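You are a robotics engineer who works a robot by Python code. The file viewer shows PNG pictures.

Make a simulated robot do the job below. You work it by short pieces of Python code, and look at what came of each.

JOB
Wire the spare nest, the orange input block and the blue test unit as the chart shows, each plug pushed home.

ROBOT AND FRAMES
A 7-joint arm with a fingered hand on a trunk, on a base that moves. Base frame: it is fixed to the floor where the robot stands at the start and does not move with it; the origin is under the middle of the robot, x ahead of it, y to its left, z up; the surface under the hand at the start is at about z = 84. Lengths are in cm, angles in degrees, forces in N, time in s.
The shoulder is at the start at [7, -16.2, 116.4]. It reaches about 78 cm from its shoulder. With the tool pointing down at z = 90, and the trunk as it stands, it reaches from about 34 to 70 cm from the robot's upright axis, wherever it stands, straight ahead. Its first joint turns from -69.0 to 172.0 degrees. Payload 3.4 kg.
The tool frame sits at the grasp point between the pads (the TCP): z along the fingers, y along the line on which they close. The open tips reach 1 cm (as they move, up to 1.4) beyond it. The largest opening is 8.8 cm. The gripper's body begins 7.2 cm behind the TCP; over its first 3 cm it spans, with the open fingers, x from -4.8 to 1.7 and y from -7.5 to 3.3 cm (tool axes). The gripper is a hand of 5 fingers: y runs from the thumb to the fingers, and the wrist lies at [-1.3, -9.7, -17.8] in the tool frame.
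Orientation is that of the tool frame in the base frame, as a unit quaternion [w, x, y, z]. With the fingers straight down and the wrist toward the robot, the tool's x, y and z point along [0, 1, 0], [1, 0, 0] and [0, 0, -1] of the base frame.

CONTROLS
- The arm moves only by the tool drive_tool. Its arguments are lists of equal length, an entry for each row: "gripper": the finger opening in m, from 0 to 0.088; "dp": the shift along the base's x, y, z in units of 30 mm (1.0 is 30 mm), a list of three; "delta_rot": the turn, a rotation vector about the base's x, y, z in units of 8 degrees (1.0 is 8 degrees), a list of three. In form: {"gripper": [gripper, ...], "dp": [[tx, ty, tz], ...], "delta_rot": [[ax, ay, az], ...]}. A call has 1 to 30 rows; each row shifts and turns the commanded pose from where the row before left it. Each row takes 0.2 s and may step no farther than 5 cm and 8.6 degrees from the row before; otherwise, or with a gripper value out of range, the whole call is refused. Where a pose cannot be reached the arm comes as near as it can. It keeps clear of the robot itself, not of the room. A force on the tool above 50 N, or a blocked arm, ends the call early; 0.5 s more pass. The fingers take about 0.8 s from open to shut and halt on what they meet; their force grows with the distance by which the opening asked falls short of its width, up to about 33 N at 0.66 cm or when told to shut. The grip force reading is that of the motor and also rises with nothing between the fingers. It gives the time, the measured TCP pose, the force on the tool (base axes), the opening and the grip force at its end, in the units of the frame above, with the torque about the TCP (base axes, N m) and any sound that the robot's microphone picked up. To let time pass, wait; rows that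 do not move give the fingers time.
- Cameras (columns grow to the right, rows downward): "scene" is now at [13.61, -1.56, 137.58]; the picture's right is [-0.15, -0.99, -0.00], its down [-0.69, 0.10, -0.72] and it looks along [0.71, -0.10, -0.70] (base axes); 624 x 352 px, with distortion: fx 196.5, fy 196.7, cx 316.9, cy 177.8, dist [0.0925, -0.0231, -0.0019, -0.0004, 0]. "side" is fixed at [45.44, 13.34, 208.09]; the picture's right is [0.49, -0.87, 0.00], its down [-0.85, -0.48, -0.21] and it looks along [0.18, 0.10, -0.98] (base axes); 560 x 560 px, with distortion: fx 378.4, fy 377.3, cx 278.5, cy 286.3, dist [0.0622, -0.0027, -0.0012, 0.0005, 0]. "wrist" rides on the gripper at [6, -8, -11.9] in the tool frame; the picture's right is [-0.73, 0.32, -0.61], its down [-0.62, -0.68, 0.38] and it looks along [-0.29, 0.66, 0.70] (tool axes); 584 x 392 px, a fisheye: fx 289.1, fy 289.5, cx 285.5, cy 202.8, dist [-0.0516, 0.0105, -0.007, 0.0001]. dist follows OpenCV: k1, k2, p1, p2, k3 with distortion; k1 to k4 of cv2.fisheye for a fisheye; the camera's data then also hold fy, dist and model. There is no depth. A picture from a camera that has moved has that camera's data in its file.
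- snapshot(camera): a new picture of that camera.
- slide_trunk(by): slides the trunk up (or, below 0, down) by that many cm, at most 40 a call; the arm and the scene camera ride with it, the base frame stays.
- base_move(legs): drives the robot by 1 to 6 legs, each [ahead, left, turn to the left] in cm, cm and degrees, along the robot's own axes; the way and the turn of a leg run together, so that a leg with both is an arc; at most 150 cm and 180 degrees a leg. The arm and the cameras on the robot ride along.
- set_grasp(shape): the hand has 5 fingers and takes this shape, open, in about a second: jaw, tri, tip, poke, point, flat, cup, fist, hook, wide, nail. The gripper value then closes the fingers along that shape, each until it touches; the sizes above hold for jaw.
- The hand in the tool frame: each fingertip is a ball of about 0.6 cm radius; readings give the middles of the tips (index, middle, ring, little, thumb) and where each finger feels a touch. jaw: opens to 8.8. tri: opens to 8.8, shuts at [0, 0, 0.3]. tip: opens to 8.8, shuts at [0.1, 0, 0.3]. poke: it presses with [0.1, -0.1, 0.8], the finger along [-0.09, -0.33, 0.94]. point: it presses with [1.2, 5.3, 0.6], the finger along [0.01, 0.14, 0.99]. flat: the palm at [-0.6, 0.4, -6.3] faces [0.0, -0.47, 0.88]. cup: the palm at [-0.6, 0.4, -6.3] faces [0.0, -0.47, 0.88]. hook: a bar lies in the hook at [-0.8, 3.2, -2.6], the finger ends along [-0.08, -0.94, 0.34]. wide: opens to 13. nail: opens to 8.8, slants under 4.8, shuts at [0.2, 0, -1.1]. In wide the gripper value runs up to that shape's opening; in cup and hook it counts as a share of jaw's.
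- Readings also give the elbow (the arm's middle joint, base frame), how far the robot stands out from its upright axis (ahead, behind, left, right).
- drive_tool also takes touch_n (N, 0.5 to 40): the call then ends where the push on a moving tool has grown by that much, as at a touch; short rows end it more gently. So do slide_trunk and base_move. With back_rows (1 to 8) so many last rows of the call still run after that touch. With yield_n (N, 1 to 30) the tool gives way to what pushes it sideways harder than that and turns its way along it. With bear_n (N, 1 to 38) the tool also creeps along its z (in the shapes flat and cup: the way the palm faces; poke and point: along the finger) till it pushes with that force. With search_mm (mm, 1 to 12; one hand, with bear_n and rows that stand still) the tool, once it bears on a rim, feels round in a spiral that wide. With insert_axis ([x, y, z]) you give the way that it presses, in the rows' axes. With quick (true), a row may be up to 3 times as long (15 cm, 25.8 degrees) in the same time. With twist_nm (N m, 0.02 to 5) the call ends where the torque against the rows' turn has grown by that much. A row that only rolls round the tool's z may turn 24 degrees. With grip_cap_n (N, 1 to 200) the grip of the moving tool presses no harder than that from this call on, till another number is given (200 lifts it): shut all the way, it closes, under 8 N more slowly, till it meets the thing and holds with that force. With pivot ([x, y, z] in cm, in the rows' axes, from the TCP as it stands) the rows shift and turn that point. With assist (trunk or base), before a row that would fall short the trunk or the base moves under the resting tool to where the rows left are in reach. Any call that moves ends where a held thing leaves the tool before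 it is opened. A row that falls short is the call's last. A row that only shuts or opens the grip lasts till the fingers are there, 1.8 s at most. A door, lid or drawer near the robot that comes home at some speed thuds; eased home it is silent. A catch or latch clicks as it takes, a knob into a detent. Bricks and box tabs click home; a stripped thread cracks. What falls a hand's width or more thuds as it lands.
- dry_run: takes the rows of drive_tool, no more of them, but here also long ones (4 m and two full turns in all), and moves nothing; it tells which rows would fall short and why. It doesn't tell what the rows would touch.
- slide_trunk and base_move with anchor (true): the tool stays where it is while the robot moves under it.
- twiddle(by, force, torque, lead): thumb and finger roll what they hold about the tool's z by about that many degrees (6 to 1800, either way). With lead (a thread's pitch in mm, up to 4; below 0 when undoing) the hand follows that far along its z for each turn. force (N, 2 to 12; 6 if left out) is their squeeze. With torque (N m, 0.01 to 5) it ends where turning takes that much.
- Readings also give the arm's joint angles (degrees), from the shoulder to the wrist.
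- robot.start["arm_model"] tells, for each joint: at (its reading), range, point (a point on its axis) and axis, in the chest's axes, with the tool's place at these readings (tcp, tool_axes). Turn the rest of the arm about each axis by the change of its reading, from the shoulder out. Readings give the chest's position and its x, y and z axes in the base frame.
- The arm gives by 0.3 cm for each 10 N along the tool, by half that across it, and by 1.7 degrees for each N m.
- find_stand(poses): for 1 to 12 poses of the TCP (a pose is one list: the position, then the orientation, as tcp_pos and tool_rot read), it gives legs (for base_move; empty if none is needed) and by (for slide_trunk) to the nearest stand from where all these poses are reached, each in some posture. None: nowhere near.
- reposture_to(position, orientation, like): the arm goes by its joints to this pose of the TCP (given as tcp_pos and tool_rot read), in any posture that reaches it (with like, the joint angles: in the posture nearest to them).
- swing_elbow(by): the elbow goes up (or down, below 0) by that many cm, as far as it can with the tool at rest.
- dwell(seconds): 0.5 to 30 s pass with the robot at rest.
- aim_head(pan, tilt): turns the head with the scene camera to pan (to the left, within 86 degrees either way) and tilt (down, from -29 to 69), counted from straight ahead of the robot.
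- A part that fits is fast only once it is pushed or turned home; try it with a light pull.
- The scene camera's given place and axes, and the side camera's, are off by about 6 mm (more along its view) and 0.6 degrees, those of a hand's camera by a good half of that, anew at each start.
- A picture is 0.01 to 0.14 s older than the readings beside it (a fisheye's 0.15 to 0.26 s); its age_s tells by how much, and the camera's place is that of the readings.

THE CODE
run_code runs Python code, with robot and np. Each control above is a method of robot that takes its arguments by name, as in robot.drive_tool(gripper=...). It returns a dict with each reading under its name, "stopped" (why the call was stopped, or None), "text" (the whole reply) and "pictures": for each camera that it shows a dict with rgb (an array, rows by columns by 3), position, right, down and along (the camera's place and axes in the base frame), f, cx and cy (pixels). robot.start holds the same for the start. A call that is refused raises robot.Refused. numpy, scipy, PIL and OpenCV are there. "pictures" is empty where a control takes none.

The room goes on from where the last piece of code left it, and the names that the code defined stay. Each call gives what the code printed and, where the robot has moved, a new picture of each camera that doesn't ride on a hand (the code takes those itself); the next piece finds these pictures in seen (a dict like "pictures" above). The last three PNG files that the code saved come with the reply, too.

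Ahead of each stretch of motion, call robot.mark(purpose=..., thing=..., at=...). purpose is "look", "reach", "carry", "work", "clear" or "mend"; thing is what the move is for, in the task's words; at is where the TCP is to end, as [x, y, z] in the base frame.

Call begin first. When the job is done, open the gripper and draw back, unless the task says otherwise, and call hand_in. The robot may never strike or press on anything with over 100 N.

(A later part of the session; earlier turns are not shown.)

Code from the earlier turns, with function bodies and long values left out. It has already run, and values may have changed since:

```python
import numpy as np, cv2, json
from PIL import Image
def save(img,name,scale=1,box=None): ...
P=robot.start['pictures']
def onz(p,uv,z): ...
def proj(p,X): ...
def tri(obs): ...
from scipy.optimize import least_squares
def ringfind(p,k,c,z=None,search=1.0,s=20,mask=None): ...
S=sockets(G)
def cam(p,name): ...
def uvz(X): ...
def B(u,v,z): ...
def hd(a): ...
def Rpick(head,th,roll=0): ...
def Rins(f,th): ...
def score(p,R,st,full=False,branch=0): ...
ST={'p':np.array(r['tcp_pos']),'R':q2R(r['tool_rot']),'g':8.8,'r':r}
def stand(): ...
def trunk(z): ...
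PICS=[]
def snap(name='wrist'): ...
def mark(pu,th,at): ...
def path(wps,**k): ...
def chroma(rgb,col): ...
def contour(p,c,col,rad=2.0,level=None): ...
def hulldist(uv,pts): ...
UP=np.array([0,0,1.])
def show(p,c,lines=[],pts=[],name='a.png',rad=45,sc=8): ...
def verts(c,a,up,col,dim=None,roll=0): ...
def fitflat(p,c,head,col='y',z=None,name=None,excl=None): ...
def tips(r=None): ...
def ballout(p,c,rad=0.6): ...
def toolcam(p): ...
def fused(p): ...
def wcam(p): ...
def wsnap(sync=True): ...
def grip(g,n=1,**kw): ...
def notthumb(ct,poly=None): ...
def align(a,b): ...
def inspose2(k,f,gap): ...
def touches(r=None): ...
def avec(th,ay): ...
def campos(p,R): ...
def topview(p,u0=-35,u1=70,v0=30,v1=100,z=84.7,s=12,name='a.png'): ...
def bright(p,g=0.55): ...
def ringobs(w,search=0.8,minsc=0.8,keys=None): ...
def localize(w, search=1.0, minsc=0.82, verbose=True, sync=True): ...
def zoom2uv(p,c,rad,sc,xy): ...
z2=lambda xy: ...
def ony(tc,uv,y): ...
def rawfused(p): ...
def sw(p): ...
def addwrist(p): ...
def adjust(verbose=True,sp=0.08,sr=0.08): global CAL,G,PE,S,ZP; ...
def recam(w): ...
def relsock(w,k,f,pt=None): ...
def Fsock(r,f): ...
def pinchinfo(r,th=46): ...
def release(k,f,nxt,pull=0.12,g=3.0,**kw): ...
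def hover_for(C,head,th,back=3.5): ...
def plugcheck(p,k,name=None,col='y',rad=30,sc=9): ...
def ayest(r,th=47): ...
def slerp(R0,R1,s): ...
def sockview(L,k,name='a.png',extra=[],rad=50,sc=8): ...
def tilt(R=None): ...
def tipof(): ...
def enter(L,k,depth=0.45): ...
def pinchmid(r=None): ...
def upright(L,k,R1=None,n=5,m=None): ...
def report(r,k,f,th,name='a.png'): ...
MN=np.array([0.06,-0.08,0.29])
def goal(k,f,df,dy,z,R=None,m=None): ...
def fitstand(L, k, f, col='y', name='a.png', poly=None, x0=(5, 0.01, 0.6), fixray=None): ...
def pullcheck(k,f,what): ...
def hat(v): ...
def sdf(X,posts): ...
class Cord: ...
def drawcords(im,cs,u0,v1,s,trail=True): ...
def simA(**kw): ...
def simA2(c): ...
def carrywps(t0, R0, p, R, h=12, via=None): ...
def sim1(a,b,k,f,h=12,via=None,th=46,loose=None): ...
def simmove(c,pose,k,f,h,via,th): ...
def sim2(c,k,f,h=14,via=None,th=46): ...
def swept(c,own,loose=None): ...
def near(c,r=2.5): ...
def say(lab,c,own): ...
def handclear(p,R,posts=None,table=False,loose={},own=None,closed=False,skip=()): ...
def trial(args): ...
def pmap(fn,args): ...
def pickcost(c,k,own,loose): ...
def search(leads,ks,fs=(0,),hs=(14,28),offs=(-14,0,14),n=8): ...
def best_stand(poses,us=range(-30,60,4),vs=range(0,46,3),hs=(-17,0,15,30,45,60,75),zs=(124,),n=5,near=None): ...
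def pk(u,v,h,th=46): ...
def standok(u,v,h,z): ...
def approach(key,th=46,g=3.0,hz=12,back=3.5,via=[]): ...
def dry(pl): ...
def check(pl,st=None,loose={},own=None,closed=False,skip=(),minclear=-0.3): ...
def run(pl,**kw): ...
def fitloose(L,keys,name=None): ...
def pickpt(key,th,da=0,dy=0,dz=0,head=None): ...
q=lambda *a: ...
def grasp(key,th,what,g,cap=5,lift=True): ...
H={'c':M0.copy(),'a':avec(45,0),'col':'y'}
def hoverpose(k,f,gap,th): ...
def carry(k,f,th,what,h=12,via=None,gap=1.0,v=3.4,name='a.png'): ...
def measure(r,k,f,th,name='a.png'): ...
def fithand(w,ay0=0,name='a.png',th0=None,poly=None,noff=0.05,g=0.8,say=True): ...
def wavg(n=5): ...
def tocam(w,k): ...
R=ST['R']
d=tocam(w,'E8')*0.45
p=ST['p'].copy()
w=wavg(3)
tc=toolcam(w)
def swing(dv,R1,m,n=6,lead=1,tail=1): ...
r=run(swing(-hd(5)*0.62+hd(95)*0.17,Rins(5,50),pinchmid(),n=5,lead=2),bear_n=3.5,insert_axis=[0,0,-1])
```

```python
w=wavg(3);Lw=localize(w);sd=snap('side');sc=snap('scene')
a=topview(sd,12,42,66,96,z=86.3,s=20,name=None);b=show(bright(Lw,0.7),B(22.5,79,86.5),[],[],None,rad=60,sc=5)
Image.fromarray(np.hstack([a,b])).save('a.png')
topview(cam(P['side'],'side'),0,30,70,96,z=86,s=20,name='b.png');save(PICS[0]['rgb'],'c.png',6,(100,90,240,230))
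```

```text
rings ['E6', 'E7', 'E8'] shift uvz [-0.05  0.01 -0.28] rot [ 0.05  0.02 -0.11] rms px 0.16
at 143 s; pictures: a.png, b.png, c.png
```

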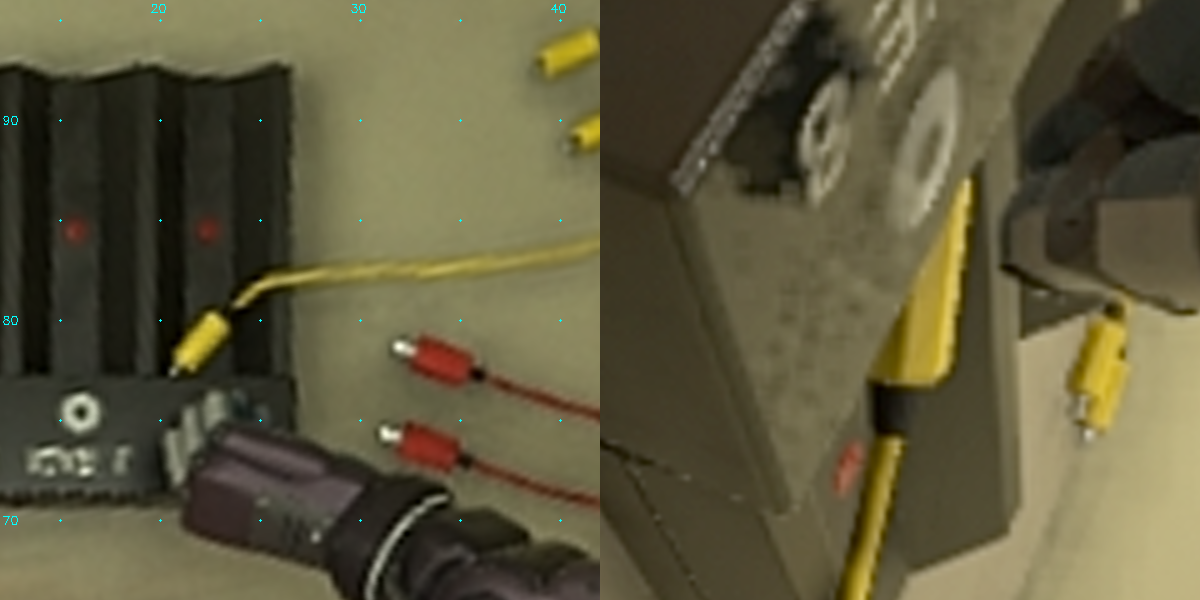

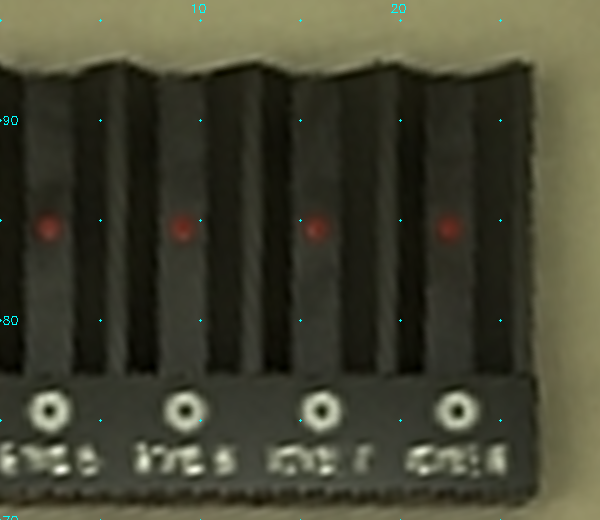

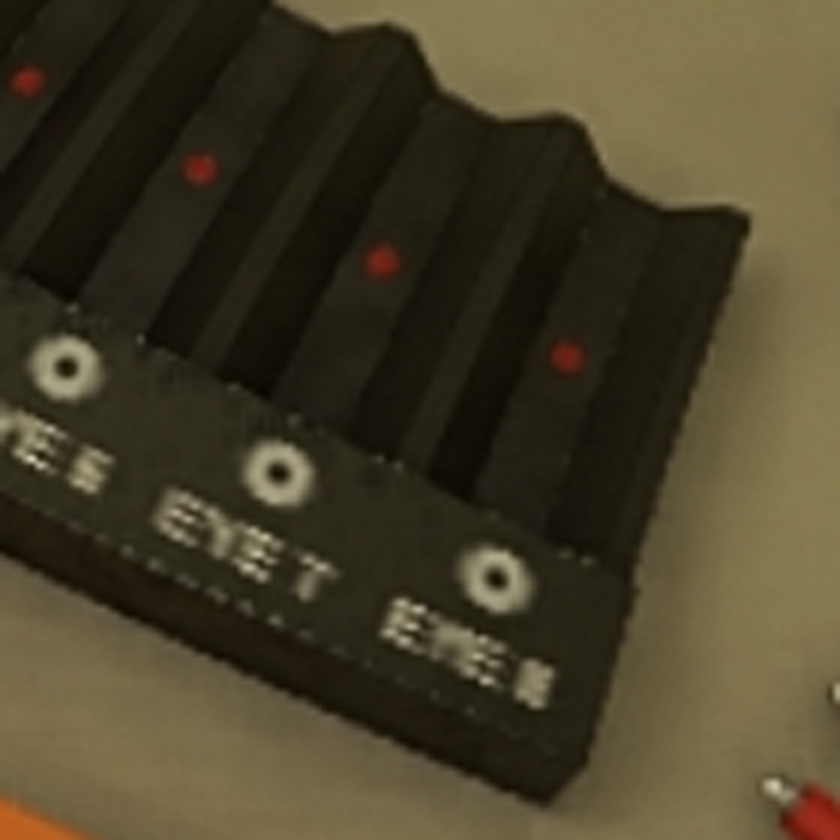

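```python
c0=B(22.5,79,86.5);z2=lambda x,y:zoom2uv(Lw,c0,60,5,(x-600,y))
su=lambda u,v:proj(sd,B(u,v,86.3))[0]
for nm,a,b in [('rear face',z2(900,385),su(22.95,80.15)),('relief end',z2(889,435),su(23.6,80.85))]:
    X,e=tri([(Lw,a),(sd,b)]);print(nm,uvz(X),e)
ctS=contour(sd,B(22,79.1,86.3),'y');ctW=contour(bright(Lw,.8),B(22.3,79.4,86.6),'y')
print(uvz(onz(sd,ctS.mean(0),86.6)))
# outline points against the groove only (not those on the bar's edge)
e0,e1=z2(975,175),z2(865,385);nrm=np.array([e1[1]-e0[1],e0[0]-e1[0]]);nrm/=np.linalg.norm(nrm);ctW=ctW[(ctW-e0)@nrm>1.2]
def dirv(h,pt): return hd(h)*np.cos(np.radians(pt))+UP*np.sin(np.radians(pt))
def f(x):
    V=verts(B(*x[:3]),dirv(x[3],x[4]),UP,'y',[2.7,1.3,0]);return np.r_[hulldist(proj(sd,V),ctS)[0]*0.7,hulldist(proj(Lw,V),ctW)[0]]
s=least_squares(f,[22,79.1,86.6,141,0.1],loss='soft_l1',f_scale=0.4,jac='3-point',x_scale=[1,1,1,20,20]);x=s.x;print(x,np.median(np.abs(s.fun)));XP=x
V=verts(B(*x[:3]),dirv(x[3],x[4]),UP,'y',[2.7,1.3,0]);show(bright(Lw,.7),B(*x[:3]),[hulldist(proj(Lw,V),ctW)[1]],[ctW],'a.png',rad=40,sc=6)
w0=wcam(PICS[0]);pz=lambda x,y:np.array([100+(x+.5)/6-.5,90+(y+.5)/6-.5]);s0=cam(P['side'],'side');s2=lambda u,v:proj(s0,B(u,v,86))[0]
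for nm,a,b in [('red dot',pz(568,357),s2(22.4,84.55)),('ridge back',pz(562,116),s2(19.5,92.7)),('outer ridge',pz(738,209),s2(26.1,92.8)),('floor back',pz(635,197),s2(22.4,92.2))]:
    X,e=tri([(w0,a),(s0,b)]);print(nm,uvz(X),e)
```

```text
rear face [22.99 80.14 86.54] [0.1, 0.1]
relief end [23.58 80.79 86.55] [0.03, 0.03]
[[22.02 78.89 86.6 ]]
[ 22.03  78.94  86.47 141.42  -5.75] 0.2801074166993962
red dot [22.57 84.88 84.89] [0.02, 0.02]
ridge back [19.1  92.39 86.69] [0.29, 0.29]
outer ridge [25.85 92.59 86.56] [0.13, 0.13]
floor back [22.61 92.72 84.56] [0.04, 0.04]
at 143 s; pictures: a.png
```

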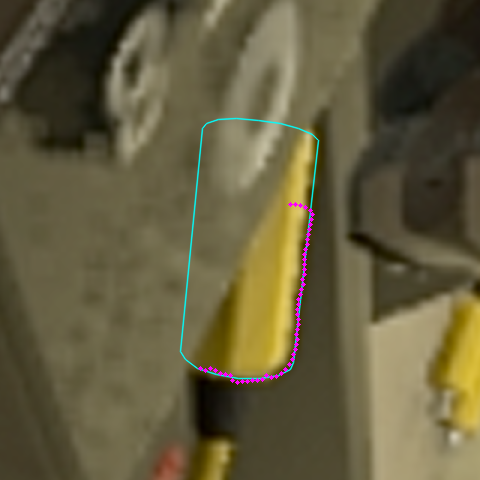

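```python
Cn=B(*XP[:3]);an=dirv(141.4,-5)
Rn=align(hd(141.4),an)@Rpick(141.4,45);tg=Cn-an*0.15-Rn@MN;hv=tg-Rn@np.array([0,0.4,2.8])
print(score(tg,Rn,stand(),True),[round(score(*hoverpose('E8',f,0,46),stand()),1) for f in (20,30,40,50)])
R0=ST['R'];p0=ST['p']
pl=path([(p0+[0,0,2.5],slerp(R0,Rn,0.15),2.1),(hv+[0,0,2.5],slerp(R0,Rn,0.9),2.1),(hv,Rn,2.1)],v=2.5,w=7.5,blend=2);check(pl)
mark('mend','dropped plug of the yellow lead for EYE 8',tg)
r=run(pl);w=wsnap();L=localize(w)
V=verts(Cn,an,UP,'y',[2.7,1.3,0]);show(bright(L,.7),Cn,[hulldist(proj(L,V),np.zeros((1,2)))[1]],[],'a.png',rad=70,sc=5);
```

```text
(np.float64(-1.1077381161545894), array([ 36.03,  50.73, -19.54,  26.89, 109.97, -76.28, -47.22]), np.float64(45.0)) [np.float64(24.8), np.float64(24.8), np.float64(24.6), np.float64(22.9)]
n 15 min score -8.0 clear (1.6, 'itip/3') at row 14
t 150.1 uvz [23.74 80.38 89.16] err [-0.03 -0.11  0.35] [ 0.01 -0.14 -0.02] F [0.6, 0.4, -0.1] open 1.96 0.0 q [ 54.  63. -86.  32. 165. -67. -55.] stop None
   | joints allow a turn about the tool's z of: [120.0, 0.0]
rings ['E4', 'E5', 'E6', 'E7', 'E8', 'I5', 'IP', 'IB'] shift uvz [-0.18  0.26 -0.16] rot [-0.08 -0.04  0.06] rms px 0.10
at 150 s; pictures: scene, side, a.png
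```

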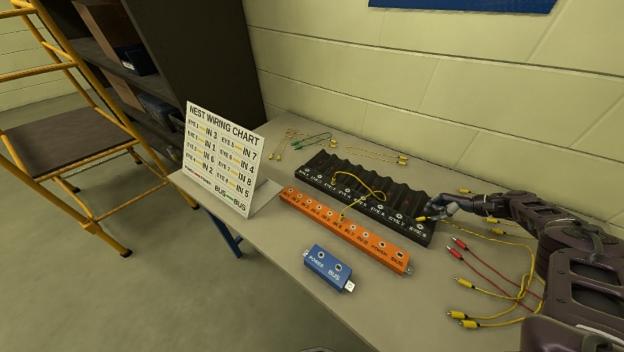

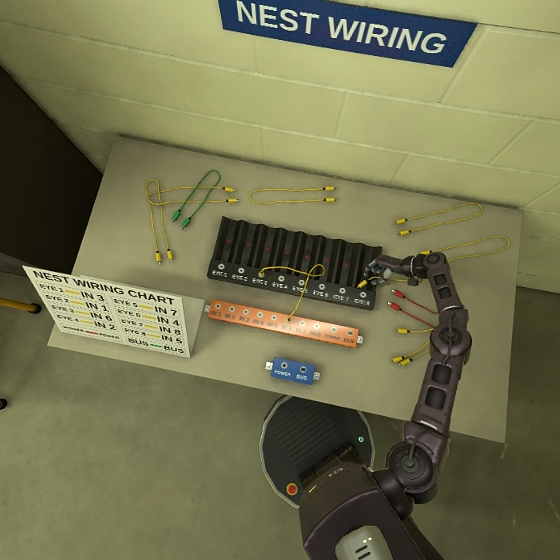

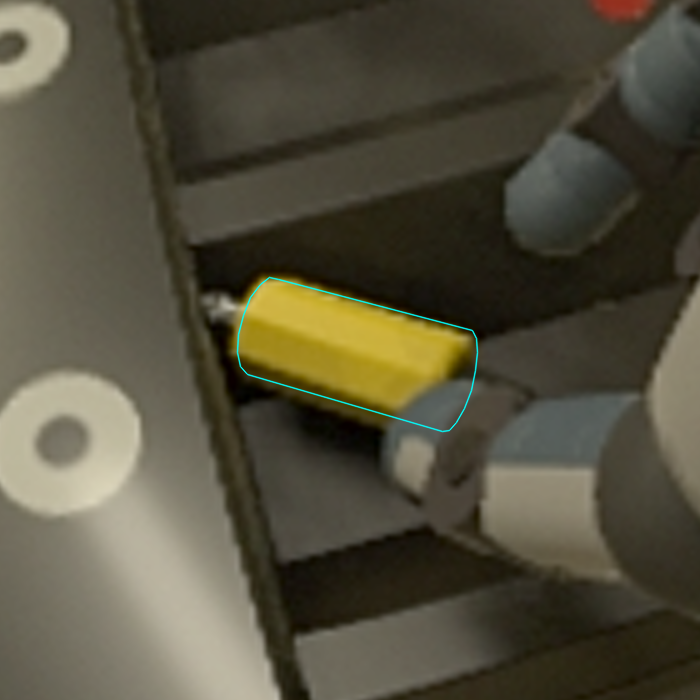

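```python
import inspect, time
import dis, types
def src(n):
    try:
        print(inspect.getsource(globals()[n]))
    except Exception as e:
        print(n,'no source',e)
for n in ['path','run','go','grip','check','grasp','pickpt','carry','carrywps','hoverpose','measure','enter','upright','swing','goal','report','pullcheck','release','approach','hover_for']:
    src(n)
```

```text
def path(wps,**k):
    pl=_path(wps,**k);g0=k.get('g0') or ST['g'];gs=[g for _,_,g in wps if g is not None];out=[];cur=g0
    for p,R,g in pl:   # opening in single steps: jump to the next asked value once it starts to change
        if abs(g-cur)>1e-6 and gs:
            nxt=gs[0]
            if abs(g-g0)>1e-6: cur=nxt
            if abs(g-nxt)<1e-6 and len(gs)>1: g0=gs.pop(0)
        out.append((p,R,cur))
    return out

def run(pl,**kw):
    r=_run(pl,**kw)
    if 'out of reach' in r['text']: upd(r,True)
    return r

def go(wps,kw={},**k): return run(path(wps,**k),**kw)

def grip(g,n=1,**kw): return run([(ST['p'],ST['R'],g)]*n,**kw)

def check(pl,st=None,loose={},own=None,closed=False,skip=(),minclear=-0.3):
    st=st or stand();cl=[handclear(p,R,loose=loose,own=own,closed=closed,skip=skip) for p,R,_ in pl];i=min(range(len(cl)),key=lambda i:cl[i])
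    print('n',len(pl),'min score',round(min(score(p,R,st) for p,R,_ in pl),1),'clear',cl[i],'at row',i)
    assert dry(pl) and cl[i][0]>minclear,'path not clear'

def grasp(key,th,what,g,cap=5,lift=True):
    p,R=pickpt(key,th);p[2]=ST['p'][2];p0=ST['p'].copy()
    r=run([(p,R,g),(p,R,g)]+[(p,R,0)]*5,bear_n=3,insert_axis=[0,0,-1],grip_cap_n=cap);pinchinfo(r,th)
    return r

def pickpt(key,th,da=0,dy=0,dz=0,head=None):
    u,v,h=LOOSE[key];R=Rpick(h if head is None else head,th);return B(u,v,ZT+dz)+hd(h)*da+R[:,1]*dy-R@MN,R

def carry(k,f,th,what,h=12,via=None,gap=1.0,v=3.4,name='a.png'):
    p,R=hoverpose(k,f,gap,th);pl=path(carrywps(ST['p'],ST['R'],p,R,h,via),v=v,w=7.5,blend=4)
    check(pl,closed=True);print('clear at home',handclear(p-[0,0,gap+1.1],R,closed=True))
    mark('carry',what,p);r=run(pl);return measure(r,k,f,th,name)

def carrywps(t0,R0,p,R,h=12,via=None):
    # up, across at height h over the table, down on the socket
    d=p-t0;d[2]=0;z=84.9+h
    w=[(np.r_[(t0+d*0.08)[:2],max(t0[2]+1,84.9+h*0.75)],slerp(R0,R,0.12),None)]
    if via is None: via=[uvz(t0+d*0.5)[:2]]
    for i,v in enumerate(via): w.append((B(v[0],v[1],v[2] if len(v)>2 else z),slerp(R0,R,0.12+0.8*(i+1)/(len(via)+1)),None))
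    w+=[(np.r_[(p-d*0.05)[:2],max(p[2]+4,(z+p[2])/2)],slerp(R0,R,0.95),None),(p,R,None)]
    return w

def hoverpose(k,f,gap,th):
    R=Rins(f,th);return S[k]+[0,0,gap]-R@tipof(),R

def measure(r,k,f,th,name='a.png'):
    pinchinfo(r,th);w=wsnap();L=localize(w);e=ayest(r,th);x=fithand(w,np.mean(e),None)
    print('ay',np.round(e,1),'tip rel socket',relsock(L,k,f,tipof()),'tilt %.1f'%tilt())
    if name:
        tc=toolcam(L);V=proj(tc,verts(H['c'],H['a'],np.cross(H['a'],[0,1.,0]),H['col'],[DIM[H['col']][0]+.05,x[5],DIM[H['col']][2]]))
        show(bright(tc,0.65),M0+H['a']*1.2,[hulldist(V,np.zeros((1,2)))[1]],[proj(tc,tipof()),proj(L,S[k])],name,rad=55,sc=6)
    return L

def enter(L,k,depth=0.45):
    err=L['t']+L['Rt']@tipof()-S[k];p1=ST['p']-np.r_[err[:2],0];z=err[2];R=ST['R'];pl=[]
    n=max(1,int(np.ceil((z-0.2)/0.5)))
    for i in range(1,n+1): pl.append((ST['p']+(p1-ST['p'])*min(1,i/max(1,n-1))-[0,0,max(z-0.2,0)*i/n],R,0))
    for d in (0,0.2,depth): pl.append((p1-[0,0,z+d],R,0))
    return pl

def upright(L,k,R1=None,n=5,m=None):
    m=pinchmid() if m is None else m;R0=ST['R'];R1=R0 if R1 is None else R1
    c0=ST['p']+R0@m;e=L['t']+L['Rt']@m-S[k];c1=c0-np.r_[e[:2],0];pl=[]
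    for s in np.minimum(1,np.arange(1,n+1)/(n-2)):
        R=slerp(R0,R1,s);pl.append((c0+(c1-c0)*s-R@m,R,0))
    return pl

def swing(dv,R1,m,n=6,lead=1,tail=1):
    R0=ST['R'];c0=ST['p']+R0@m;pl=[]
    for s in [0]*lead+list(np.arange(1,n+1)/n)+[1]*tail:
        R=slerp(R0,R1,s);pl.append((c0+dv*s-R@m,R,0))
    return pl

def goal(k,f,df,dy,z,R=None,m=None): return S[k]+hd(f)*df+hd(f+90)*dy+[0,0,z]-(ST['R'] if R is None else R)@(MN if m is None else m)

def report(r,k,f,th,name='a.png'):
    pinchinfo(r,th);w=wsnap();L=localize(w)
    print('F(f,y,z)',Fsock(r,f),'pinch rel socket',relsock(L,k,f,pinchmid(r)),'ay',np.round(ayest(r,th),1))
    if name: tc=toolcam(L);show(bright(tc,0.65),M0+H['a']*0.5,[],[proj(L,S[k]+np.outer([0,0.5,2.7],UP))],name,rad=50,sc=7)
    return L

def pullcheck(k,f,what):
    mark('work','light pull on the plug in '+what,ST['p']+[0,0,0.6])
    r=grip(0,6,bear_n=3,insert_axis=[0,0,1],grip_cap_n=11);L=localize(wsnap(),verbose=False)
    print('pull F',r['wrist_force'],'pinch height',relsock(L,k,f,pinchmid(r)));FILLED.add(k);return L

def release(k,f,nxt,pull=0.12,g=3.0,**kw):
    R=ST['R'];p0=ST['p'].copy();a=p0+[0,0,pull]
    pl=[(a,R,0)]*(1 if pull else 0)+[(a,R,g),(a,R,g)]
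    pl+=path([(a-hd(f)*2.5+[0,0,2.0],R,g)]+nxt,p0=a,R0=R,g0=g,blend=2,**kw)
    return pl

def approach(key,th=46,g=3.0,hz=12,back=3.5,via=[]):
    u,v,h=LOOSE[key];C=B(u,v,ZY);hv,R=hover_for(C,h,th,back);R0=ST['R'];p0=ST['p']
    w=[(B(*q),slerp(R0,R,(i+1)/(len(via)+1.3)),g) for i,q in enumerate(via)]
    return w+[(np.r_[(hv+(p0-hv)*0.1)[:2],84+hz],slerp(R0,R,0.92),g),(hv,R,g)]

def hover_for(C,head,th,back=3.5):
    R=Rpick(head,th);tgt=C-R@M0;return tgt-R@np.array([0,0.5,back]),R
at 150 s; pictures: none, as the robot has not moved
```

```python
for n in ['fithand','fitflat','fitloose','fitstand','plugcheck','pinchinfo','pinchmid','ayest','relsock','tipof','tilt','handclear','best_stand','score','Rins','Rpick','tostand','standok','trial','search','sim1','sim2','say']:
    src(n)
w=wsnap();L=localize(w);save(bright(L,0.7)['rgb'],'a.png') if False else None
from PIL import Image
Image.fromarray(bright(L,0.7)['rgb']).resize((1168,784),Image.LANCZOS).save('a.png')
sd=snap('side');topview(sd,-60,70,38,116,85,9,'b.png')
```

```text
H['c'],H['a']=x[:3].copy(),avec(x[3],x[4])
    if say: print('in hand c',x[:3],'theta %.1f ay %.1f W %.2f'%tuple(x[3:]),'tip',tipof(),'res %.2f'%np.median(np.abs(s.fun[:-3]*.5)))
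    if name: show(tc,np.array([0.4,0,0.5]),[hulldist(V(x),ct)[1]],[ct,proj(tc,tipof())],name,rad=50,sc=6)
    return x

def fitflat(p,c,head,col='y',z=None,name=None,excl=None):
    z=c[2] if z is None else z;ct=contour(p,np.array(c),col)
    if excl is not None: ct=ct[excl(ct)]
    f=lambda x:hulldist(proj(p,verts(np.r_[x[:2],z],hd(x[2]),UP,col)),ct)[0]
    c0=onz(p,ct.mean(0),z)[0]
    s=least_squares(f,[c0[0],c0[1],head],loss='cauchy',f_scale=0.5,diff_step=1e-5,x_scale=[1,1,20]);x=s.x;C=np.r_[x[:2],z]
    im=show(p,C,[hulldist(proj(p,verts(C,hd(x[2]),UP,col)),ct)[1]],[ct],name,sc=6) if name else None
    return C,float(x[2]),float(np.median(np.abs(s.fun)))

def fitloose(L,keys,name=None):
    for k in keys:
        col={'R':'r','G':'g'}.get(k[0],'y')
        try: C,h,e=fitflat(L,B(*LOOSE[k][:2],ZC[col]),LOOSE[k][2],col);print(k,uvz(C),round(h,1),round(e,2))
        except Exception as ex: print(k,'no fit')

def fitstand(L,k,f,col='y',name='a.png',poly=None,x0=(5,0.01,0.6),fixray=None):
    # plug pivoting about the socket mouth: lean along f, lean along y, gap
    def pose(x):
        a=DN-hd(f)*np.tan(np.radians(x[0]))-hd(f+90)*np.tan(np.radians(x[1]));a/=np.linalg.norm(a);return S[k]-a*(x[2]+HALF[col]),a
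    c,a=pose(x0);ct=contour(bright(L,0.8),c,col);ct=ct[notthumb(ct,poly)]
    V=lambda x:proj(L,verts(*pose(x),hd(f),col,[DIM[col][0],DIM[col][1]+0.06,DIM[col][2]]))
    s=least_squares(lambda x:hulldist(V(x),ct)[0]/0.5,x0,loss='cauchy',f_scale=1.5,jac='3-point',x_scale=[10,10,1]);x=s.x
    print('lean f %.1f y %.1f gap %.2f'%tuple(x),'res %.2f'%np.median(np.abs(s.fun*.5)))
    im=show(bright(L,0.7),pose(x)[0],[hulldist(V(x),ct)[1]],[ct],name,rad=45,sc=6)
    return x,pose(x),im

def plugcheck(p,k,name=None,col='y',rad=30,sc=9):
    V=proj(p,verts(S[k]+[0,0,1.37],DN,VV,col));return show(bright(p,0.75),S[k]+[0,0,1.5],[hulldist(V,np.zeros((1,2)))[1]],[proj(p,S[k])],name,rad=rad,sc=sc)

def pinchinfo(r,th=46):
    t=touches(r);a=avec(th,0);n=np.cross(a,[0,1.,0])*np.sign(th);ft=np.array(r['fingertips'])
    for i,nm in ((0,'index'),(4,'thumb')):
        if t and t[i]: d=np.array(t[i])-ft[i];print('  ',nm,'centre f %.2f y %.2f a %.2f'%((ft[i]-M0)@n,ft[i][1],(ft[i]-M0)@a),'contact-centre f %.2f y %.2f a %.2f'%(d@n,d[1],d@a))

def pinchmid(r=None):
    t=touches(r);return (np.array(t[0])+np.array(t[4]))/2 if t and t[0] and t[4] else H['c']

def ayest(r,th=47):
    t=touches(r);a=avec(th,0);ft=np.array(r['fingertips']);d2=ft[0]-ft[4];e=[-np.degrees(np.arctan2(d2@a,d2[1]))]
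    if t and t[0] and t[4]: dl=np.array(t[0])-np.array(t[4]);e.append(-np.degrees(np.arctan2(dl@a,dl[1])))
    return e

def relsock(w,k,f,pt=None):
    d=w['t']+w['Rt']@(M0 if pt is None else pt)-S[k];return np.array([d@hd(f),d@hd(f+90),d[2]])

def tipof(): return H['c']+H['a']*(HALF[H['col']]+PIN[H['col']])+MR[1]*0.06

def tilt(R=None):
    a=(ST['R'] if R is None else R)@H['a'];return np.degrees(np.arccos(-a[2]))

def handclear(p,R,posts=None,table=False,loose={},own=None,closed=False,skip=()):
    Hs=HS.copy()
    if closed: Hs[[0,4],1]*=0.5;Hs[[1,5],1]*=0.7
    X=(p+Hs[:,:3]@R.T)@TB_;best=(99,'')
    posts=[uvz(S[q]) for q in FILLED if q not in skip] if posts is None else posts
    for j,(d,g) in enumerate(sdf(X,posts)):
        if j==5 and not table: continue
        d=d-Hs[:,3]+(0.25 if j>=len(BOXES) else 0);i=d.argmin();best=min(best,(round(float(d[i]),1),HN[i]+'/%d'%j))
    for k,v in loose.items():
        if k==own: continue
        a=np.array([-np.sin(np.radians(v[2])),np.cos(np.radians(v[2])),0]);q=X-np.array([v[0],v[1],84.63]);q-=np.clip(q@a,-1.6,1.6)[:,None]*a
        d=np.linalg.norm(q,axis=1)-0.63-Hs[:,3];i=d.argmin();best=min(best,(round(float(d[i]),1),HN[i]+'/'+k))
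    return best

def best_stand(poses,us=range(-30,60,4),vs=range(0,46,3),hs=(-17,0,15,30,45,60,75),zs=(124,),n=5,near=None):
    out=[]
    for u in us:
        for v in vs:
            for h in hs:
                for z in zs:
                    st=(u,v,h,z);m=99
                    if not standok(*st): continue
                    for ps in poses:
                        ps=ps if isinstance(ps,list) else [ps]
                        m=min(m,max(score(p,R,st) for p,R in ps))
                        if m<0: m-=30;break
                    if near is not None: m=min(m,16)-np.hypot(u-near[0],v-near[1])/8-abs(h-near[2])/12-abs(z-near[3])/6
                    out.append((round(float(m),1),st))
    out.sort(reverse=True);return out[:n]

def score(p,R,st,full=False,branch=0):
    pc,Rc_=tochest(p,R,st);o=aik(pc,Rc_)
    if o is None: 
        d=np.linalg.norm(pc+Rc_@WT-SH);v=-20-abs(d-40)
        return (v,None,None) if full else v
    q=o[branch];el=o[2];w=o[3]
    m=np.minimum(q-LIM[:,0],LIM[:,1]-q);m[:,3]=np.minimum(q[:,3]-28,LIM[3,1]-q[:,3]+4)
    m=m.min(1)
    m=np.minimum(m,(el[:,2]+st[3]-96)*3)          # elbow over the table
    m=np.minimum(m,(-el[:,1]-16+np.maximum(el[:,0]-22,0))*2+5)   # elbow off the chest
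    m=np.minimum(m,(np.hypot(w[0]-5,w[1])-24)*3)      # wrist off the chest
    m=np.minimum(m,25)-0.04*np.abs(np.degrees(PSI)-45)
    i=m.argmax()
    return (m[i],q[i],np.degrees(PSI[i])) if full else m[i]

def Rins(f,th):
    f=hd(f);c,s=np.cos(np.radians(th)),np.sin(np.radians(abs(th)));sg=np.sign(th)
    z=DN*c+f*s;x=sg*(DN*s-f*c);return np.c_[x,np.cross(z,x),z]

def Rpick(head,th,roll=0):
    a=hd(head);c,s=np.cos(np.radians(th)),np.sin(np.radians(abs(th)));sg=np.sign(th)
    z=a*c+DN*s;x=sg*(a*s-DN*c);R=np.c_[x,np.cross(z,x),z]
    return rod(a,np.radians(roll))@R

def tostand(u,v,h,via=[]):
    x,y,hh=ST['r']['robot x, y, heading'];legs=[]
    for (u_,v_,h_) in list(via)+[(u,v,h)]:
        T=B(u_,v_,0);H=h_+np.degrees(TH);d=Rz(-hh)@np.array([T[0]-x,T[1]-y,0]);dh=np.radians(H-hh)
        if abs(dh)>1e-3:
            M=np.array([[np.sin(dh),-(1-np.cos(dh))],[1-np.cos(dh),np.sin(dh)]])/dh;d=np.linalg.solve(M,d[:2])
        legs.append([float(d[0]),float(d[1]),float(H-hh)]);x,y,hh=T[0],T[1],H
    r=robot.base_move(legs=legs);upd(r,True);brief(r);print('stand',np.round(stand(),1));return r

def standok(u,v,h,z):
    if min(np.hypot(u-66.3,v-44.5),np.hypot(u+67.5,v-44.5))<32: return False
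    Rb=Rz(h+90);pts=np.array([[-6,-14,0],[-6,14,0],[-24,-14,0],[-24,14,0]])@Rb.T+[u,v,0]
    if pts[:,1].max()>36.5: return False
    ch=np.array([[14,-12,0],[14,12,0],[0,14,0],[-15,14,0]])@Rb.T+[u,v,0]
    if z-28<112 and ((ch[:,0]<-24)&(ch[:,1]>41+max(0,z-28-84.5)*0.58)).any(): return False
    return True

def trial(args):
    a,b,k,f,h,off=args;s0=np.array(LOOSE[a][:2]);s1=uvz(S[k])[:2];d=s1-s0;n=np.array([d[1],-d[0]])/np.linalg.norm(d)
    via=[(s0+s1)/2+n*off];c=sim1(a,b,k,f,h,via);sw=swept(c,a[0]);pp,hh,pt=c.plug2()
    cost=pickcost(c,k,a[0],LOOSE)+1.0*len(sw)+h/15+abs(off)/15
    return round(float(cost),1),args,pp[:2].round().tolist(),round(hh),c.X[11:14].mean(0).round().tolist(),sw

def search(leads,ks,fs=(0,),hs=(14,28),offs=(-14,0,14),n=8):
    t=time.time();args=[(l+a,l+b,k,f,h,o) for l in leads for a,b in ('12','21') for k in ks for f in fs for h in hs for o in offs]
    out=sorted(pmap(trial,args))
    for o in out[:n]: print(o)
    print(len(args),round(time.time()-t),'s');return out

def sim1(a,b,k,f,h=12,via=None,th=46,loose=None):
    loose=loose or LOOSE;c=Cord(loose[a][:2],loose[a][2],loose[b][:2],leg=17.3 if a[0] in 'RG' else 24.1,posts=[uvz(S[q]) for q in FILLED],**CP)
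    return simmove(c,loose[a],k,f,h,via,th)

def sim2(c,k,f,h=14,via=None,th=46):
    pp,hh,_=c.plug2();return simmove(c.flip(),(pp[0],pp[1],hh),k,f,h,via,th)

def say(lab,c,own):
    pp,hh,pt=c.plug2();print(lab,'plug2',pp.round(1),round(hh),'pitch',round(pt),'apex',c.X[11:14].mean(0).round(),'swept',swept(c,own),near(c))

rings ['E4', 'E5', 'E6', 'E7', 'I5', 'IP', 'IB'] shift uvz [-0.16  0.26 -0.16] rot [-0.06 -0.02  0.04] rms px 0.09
at 150 s; pictures: a.png, b.png
```

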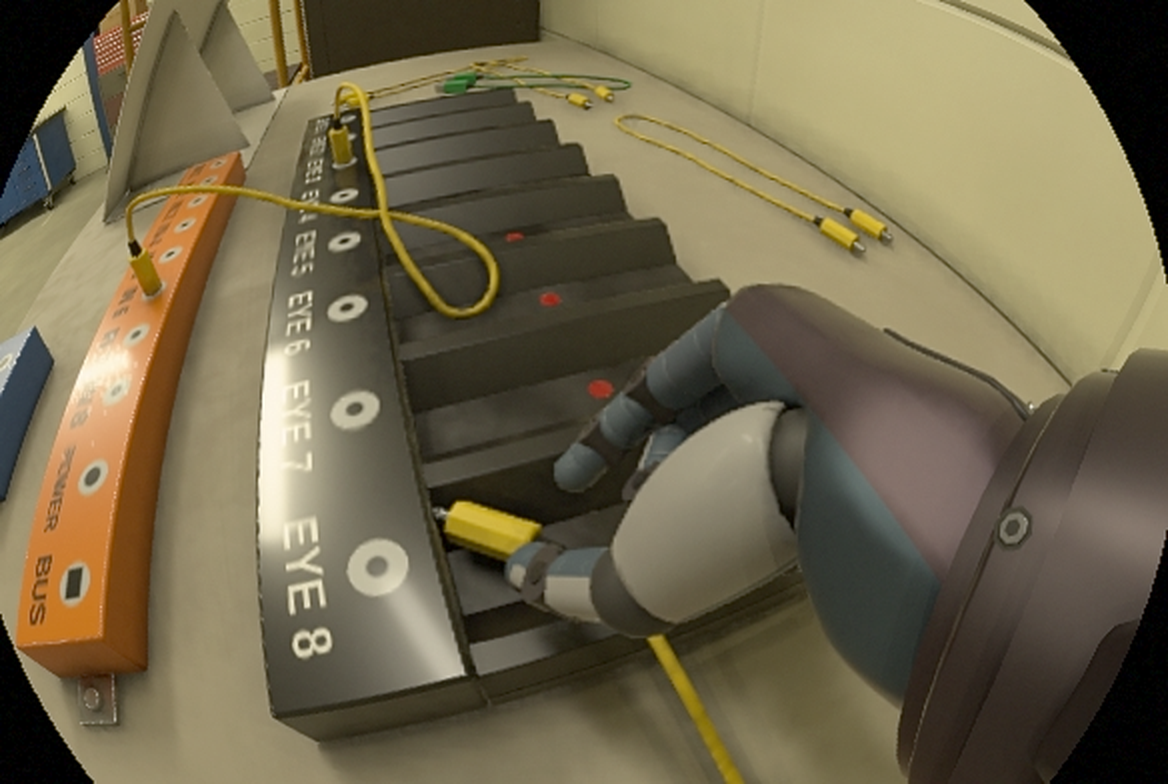

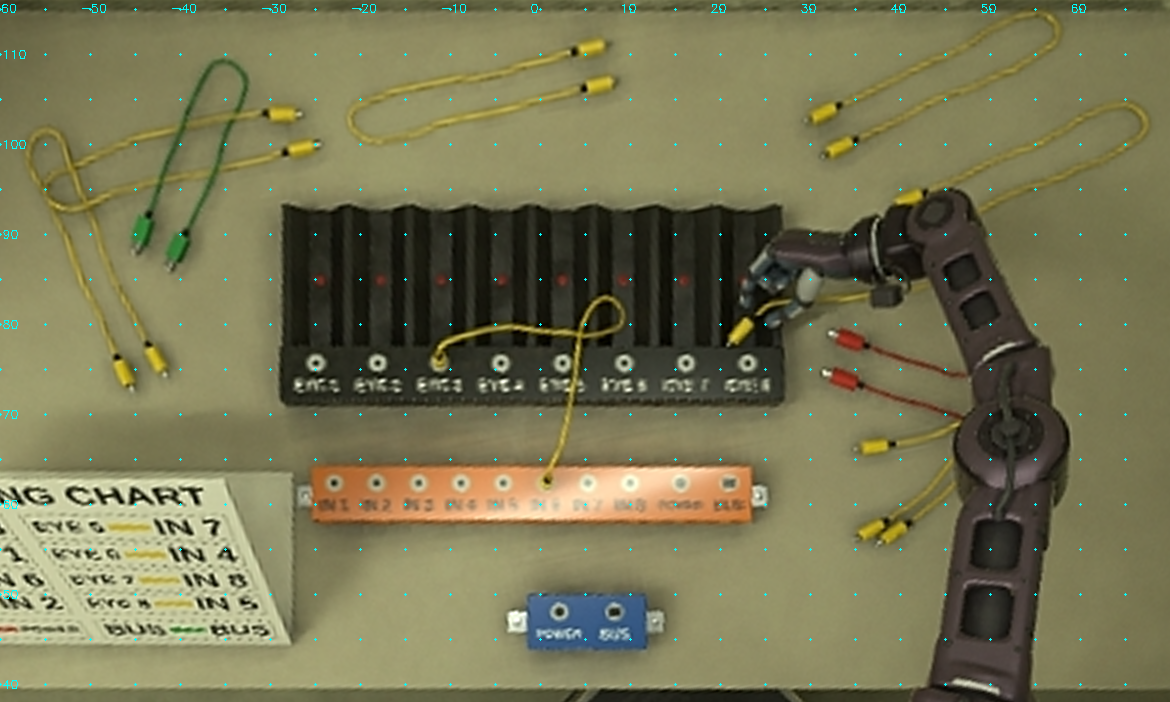

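```python
print(ST['p'],tg, np.degrees(np.arccos((np.trace(ST['R'].T@Rn)-1)/2)))
tg=Cn-an*0.1-Rn@MN
p0=ST['p'].copy();R0=ST['R'].copy()
pl=[(p0+(tg-p0)*s,slerp(R0,Rn,min(1,s*1.5)),2.1) for s in (0.25,0.5,0.7,0.87,1.0)]
assert dry(pl)
mark('mend','dropped yellow plug for EYE 8',tg)
r=run(pl,touch_n=3)
w=wsnap();L=localize(w)
print('meeting point rel plug centre (a,y,z)',[(round(float((L['t']+L['Rt']@MN-Cn)@x),2)) for x in (an,Rn[:,1],UP)],r['fingertips'],touches(r))
V=proj(L,verts(Cn,an,UP,'y'))
show(bright(L,0.7),Cn,[hulldist(V,np.zeros((1,2)))[1]],[proj(L,L['t']+np.array(r['fingertips'])[[0,4]]@L['Rt'].T)],'a.png',rad=50,sc=8)
```

```text
[84.06  1.3  88.99] [82.31  2.16 86.66] 0.2681624553186954
t 151.8 uvz [22.39 78.83 86.84] err [-0.33 -0.33  0.18] [ 0.01 -0.14 -0.02] F [-0.5, -0.7, 0.7] open 1.96 0.0 q [ 47.  62. -77.  38. 160. -62. -55.] stop None
   | touch: [[0.22, 1.84, 1.13], -, -, -, -]
   | joints allow a turn about the tool's z of: [120.0, 0.0]
rings ['E4', 'E5', 'E6', 'E7', 'E8', 'I4', 'I5', 'I7', 'IP', 'IB'] shift uvz [-0.08  0.25  0.02] rot [-0.06  0.02  0.16] rms px 0.10
meeting point rel plug centre (a,y,z) [-0.11, -0.21, 0.18] [[-0.02, 1.52, 0.43], [-0.76, -0.32, -4.02], [-2.07, -0.58, -4.73], [-2.95, -0.7, -5.2], [-0.01, -1.58, 0.21]] [[0.22, 1.84, 1.13], None, None, None, None]
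at 152 s; pictures: scene, side, a.png
```

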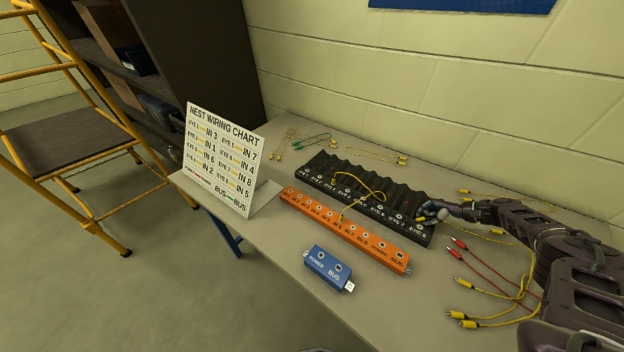

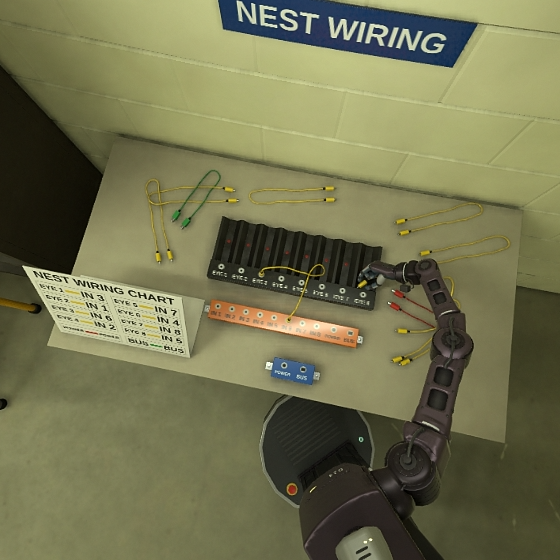

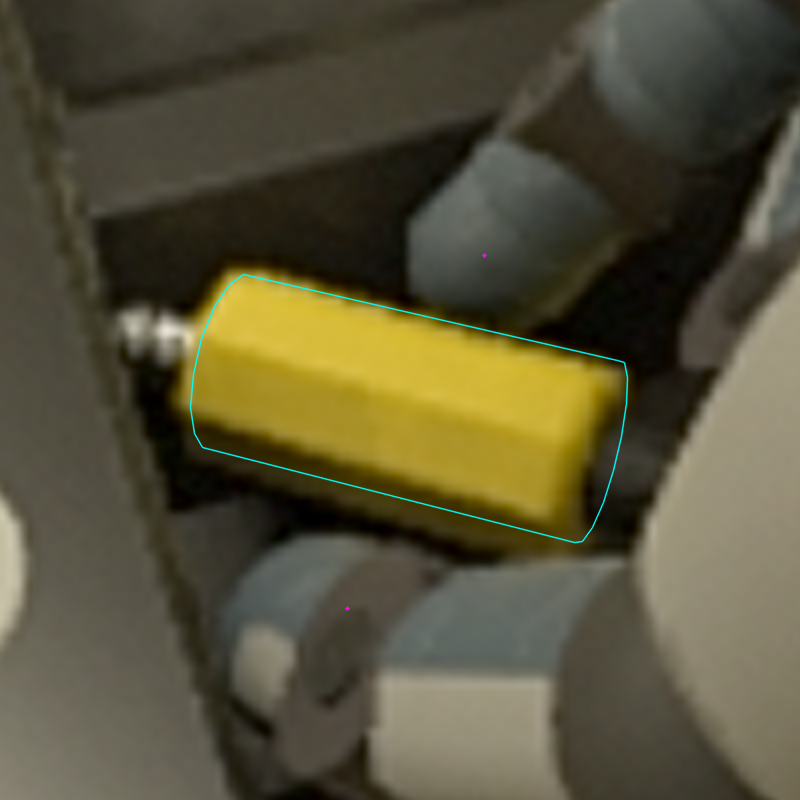

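```python
tg2=tg-[0,0,0.05]
pm=(ST['p']+tg2)/2
r=run([(pm,Rn,0),(tg2,Rn,0),(tg2,Rn,0),(tg2,Rn,0),(tg2,Rn,0)],grip_cap_n=6)
pinchinfo(r,45)
w=wsnap();L=localize(w)
H['c']=L['Rt'].T@(Cn-L['t']);H['a']=L['Rt'].T@an
x=fithand(w,np.mean(ayest(r,45)),'a.png');print(ayest(r,45))
```

```text
t 153.3 uvz [22.3 78.9 86.6] err [-0.29 -0.22 -0.01] [ 0.21  0.34 -0.07] F [-0.1, -0.2, -0.4] open 0.64 5.8 q [ 45.  61. -73.  35. 157. -64. -54.] stop None
   | mean force: [0.09, -0.31, 0.24]
   | touch: [[0.13, 0.48, 0.35], -, -, -, [-0.03, -0.9, 0.25]]
   | joints allow a turn about the tool's z of: [120.0, 0.0]
   index centre f 0.05 y 0.87 a 0.08 contact-centre f -0.03 y -0.39 a 0.01
   thumb centre f 0.09 y -1.30 a -0.02 contact-centre f -0.03 y 0.40 a -0.07
rings ['E4', 'E5', 'E6', 'E7', 'E8', 'I4', 'I5', 'I7', 'IP'] shift uvz [-0.14  0.29 -0.14] rot [-0.05 -0.04  0.09] rms px 0.13
in hand c [ 0.03 -0.11  0.27] theta 46.9 ay -5.1 W 1.31 tip [ 1.65 -0.36  1.84] res 0.25
[np.float64(-2.6120105588536022), np.float64(-7.588433008760684)]
at 153 s; pictures: scene, side, a.png
```

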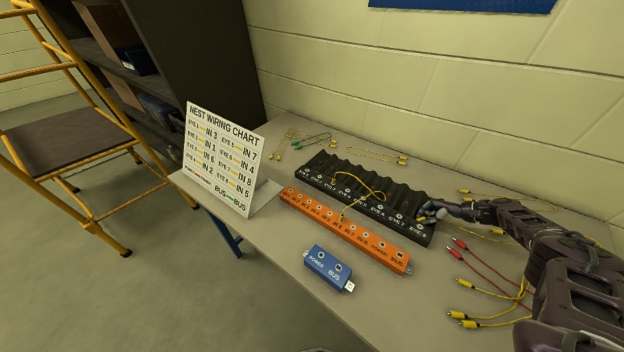

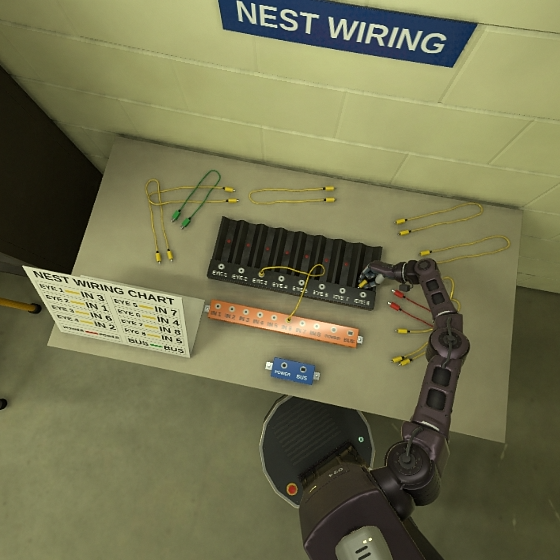

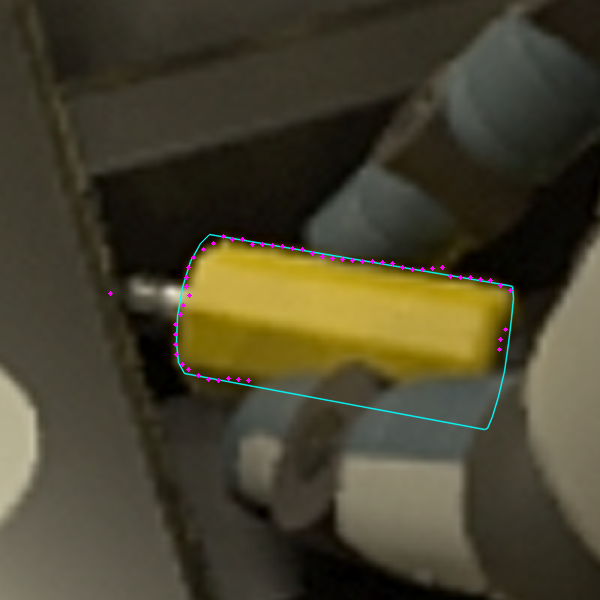

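```python
k='E8';th=47
for f in (25,30,35,40,45,50,60):
    p,R=hoverpose(k,f,1.0,th);print(f,[np.round(x,1) for x in score(p,R,stand(),True)],handclear(p-[0,0,2.1],R,closed=True),uvz(campos(p,R)))
f=40
p,R=hoverpose(k,f,1.0,th);p0=ST['p'].copy();R0=ST['R'].copy()
wps=[(p0+[0,0,1.2]-an*0.25,R0,None),(p0+[0,0,3.2]-an*0.2,slerp(R0,R,0.1),None),((p0+p)/2+[0,0,3.2],slerp(R0,R,0.55),None),(p+[0,0,0.8],slerp(R0,R,0.92),None),(p,R,None)]
pl=path(wps,v=2,w=7,blend=1.5)
check(pl,closed=True)
for p_,R_,_ in pl: print(uvz(p_),'tip',uvz(p_+R_@tipof()),round(tilt(R_)))
```

```text
25 [np.float64(24.8), array([ -20.1,   50.7,   19.3,   99.1,   91. ,  -44.6, -107.9]), np.float64(50.0)] (0.4, 'itip/2') [-52.59  54.    94.67]
30 [np.float64(24.8), array([ -18.5,   51.6,   18.9,   95.8,   97.2,  -48.8, -115.9]), np.float64(50.0)] (0.4, 'itip/2') [-53.52  55.06  94.67]
35 [np.float64(24.8), array([ -16.4,   52.6,   17.9,   92.2,  102.1,  -53.4, -122.8]), np.float64(50.0)] (0.4, 'itip/2') [-54.55  56.03  94.67]
40 [np.float64(24.6), array([ -15.3,   56.8,   13.8,   88.4,  110.1,  -54.7, -130.4]), np.float64(55.0)] (0.4, 'itip/2') [-55.65  56.91  94.67]
45 [np.float64(24.2), array([ -13.8,   63.8,    5.2,   84.3,  122.3,  -53.6, -140. ]), np.float64(65.0)] (0.4, 'itip/2') [-56.83  57.69  94.67]
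50 [np.float64(23.4), array([  -9. ,   67.4,   -2.7,   80.1,  129.4,  -56.6, -147.4]), np.float64(70.0)] (0.4, 'itip/2') [-58.07  58.36  94.67]
60 [np.float64(12.5), array([   6. ,   70.3,  -20.1,   70.9,  136.4,  -66.3, -158.3]), np.float64(75.0)] (0.4, 'itip/2') [-60.71  59.38  94.67]
n 18 min score 1.6 clear (0.4, 'ttip/3') at row 0
[22.26 79.39 87.58] tip [21.03 77.25 87.23] 87
[22.28 79.41 88.87] tip [21.16 77.24 88.33] 83
[22.27 79.27 89.71] tip [21.3  77.1  88.96] 78
[22.27 78.98 90.08] tip [21.44 76.83 89.11] 73
[22.28 78.66 90.35] tip [21.59 76.57 89.18] 68
[22.29 78.34 90.63] tip [21.73 76.33 89.25] 62
[22.3  78.02 90.9 ] tip [21.86 76.13 89.34] 57
[22.3  77.7  91.17] tip [21.98 75.94 89.43] 51
[22.31 77.38 91.45] tip [22.1  75.79 89.54] 46
[22.32 77.06 91.67] tip [22.21 75.65 89.62] 40
[22.35 76.71 91.72] tip [22.31 75.5  89.53] 35
[22.38 76.35 91.66] tip [22.41 75.36 89.37] 29
[22.41 75.98 91.6 ] tip [22.49 75.23 89.23] 23
[22.44 75.62 91.55] tip [22.56 75.11 89.11] 18
[22.47 75.26 91.49] tip [22.61 75.   89.01] 12
[22.49 74.93 91.38] tip [22.65 74.93 88.89] 7
[22.5  74.79 90.99] tip [22.65 75.04 88.5 ] 4
[22.5  74.79 90.62] tip [22.63 75.19 88.16] 5
at 153 s; pictures: scene, side
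```

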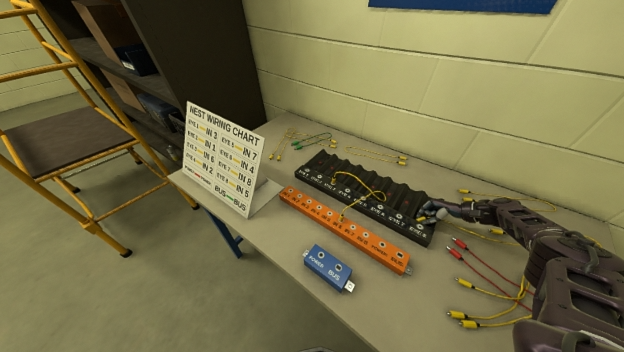

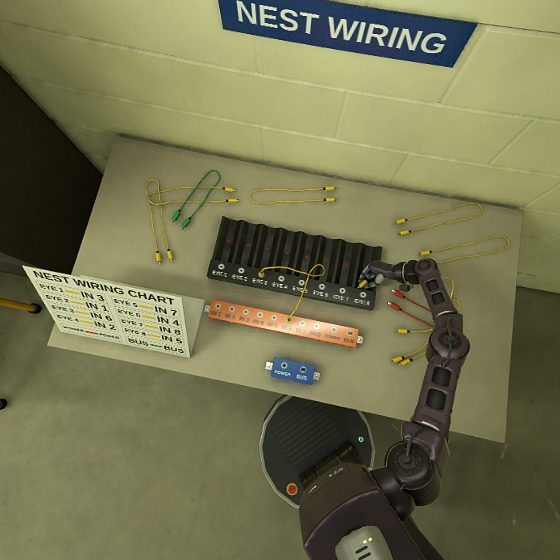

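```python
mark('carry','yellow plug to EYE 8',p)
r=run(pl)
L=measure(r,k,f,th)
```

```text
t 158.3 uvz [22.58 74.61 90.45] err [-0.15 -0.13 -0.17] [ 0.04  0.25 -0.29] F [1.0, 0.0, -0.6] open 0.63 5.7 q [ -18.   82.  -14.   91.  158.  -32. -159.] stop None
   | touch: [[0.1, 0.46, 0.41], -, -, -, [0.1, -0.87, 0.34]]
   | joints allow a turn about the tool's z of: [210.0, -150.0]
   index centre f 0.05 y 0.87 a 0.08 contact-centre f 0.04 y -0.41 a 0.03
   thumb centre f -0.03 y -1.28 a 0.03 contact-centre f 0.06 y 0.41 a 0.03
rings ['E7', 'E8', 'I7', 'I8', 'IP'] shift uvz [ 0.06  0.03 -0.24] rot [ 0.05  0.   -0.04] rms px 0.08
in hand c [-0.01 -0.17  0.32] theta 46.0 ay -1.6 W 1.33 tip [ 1.59 -0.28  1.92] res 0.32
ay [-1.2 -2.1] tip rel socket [-0.17  0.11  0.65] tilt 1.7
at 159 s; pictures: scene, side, a.png
```

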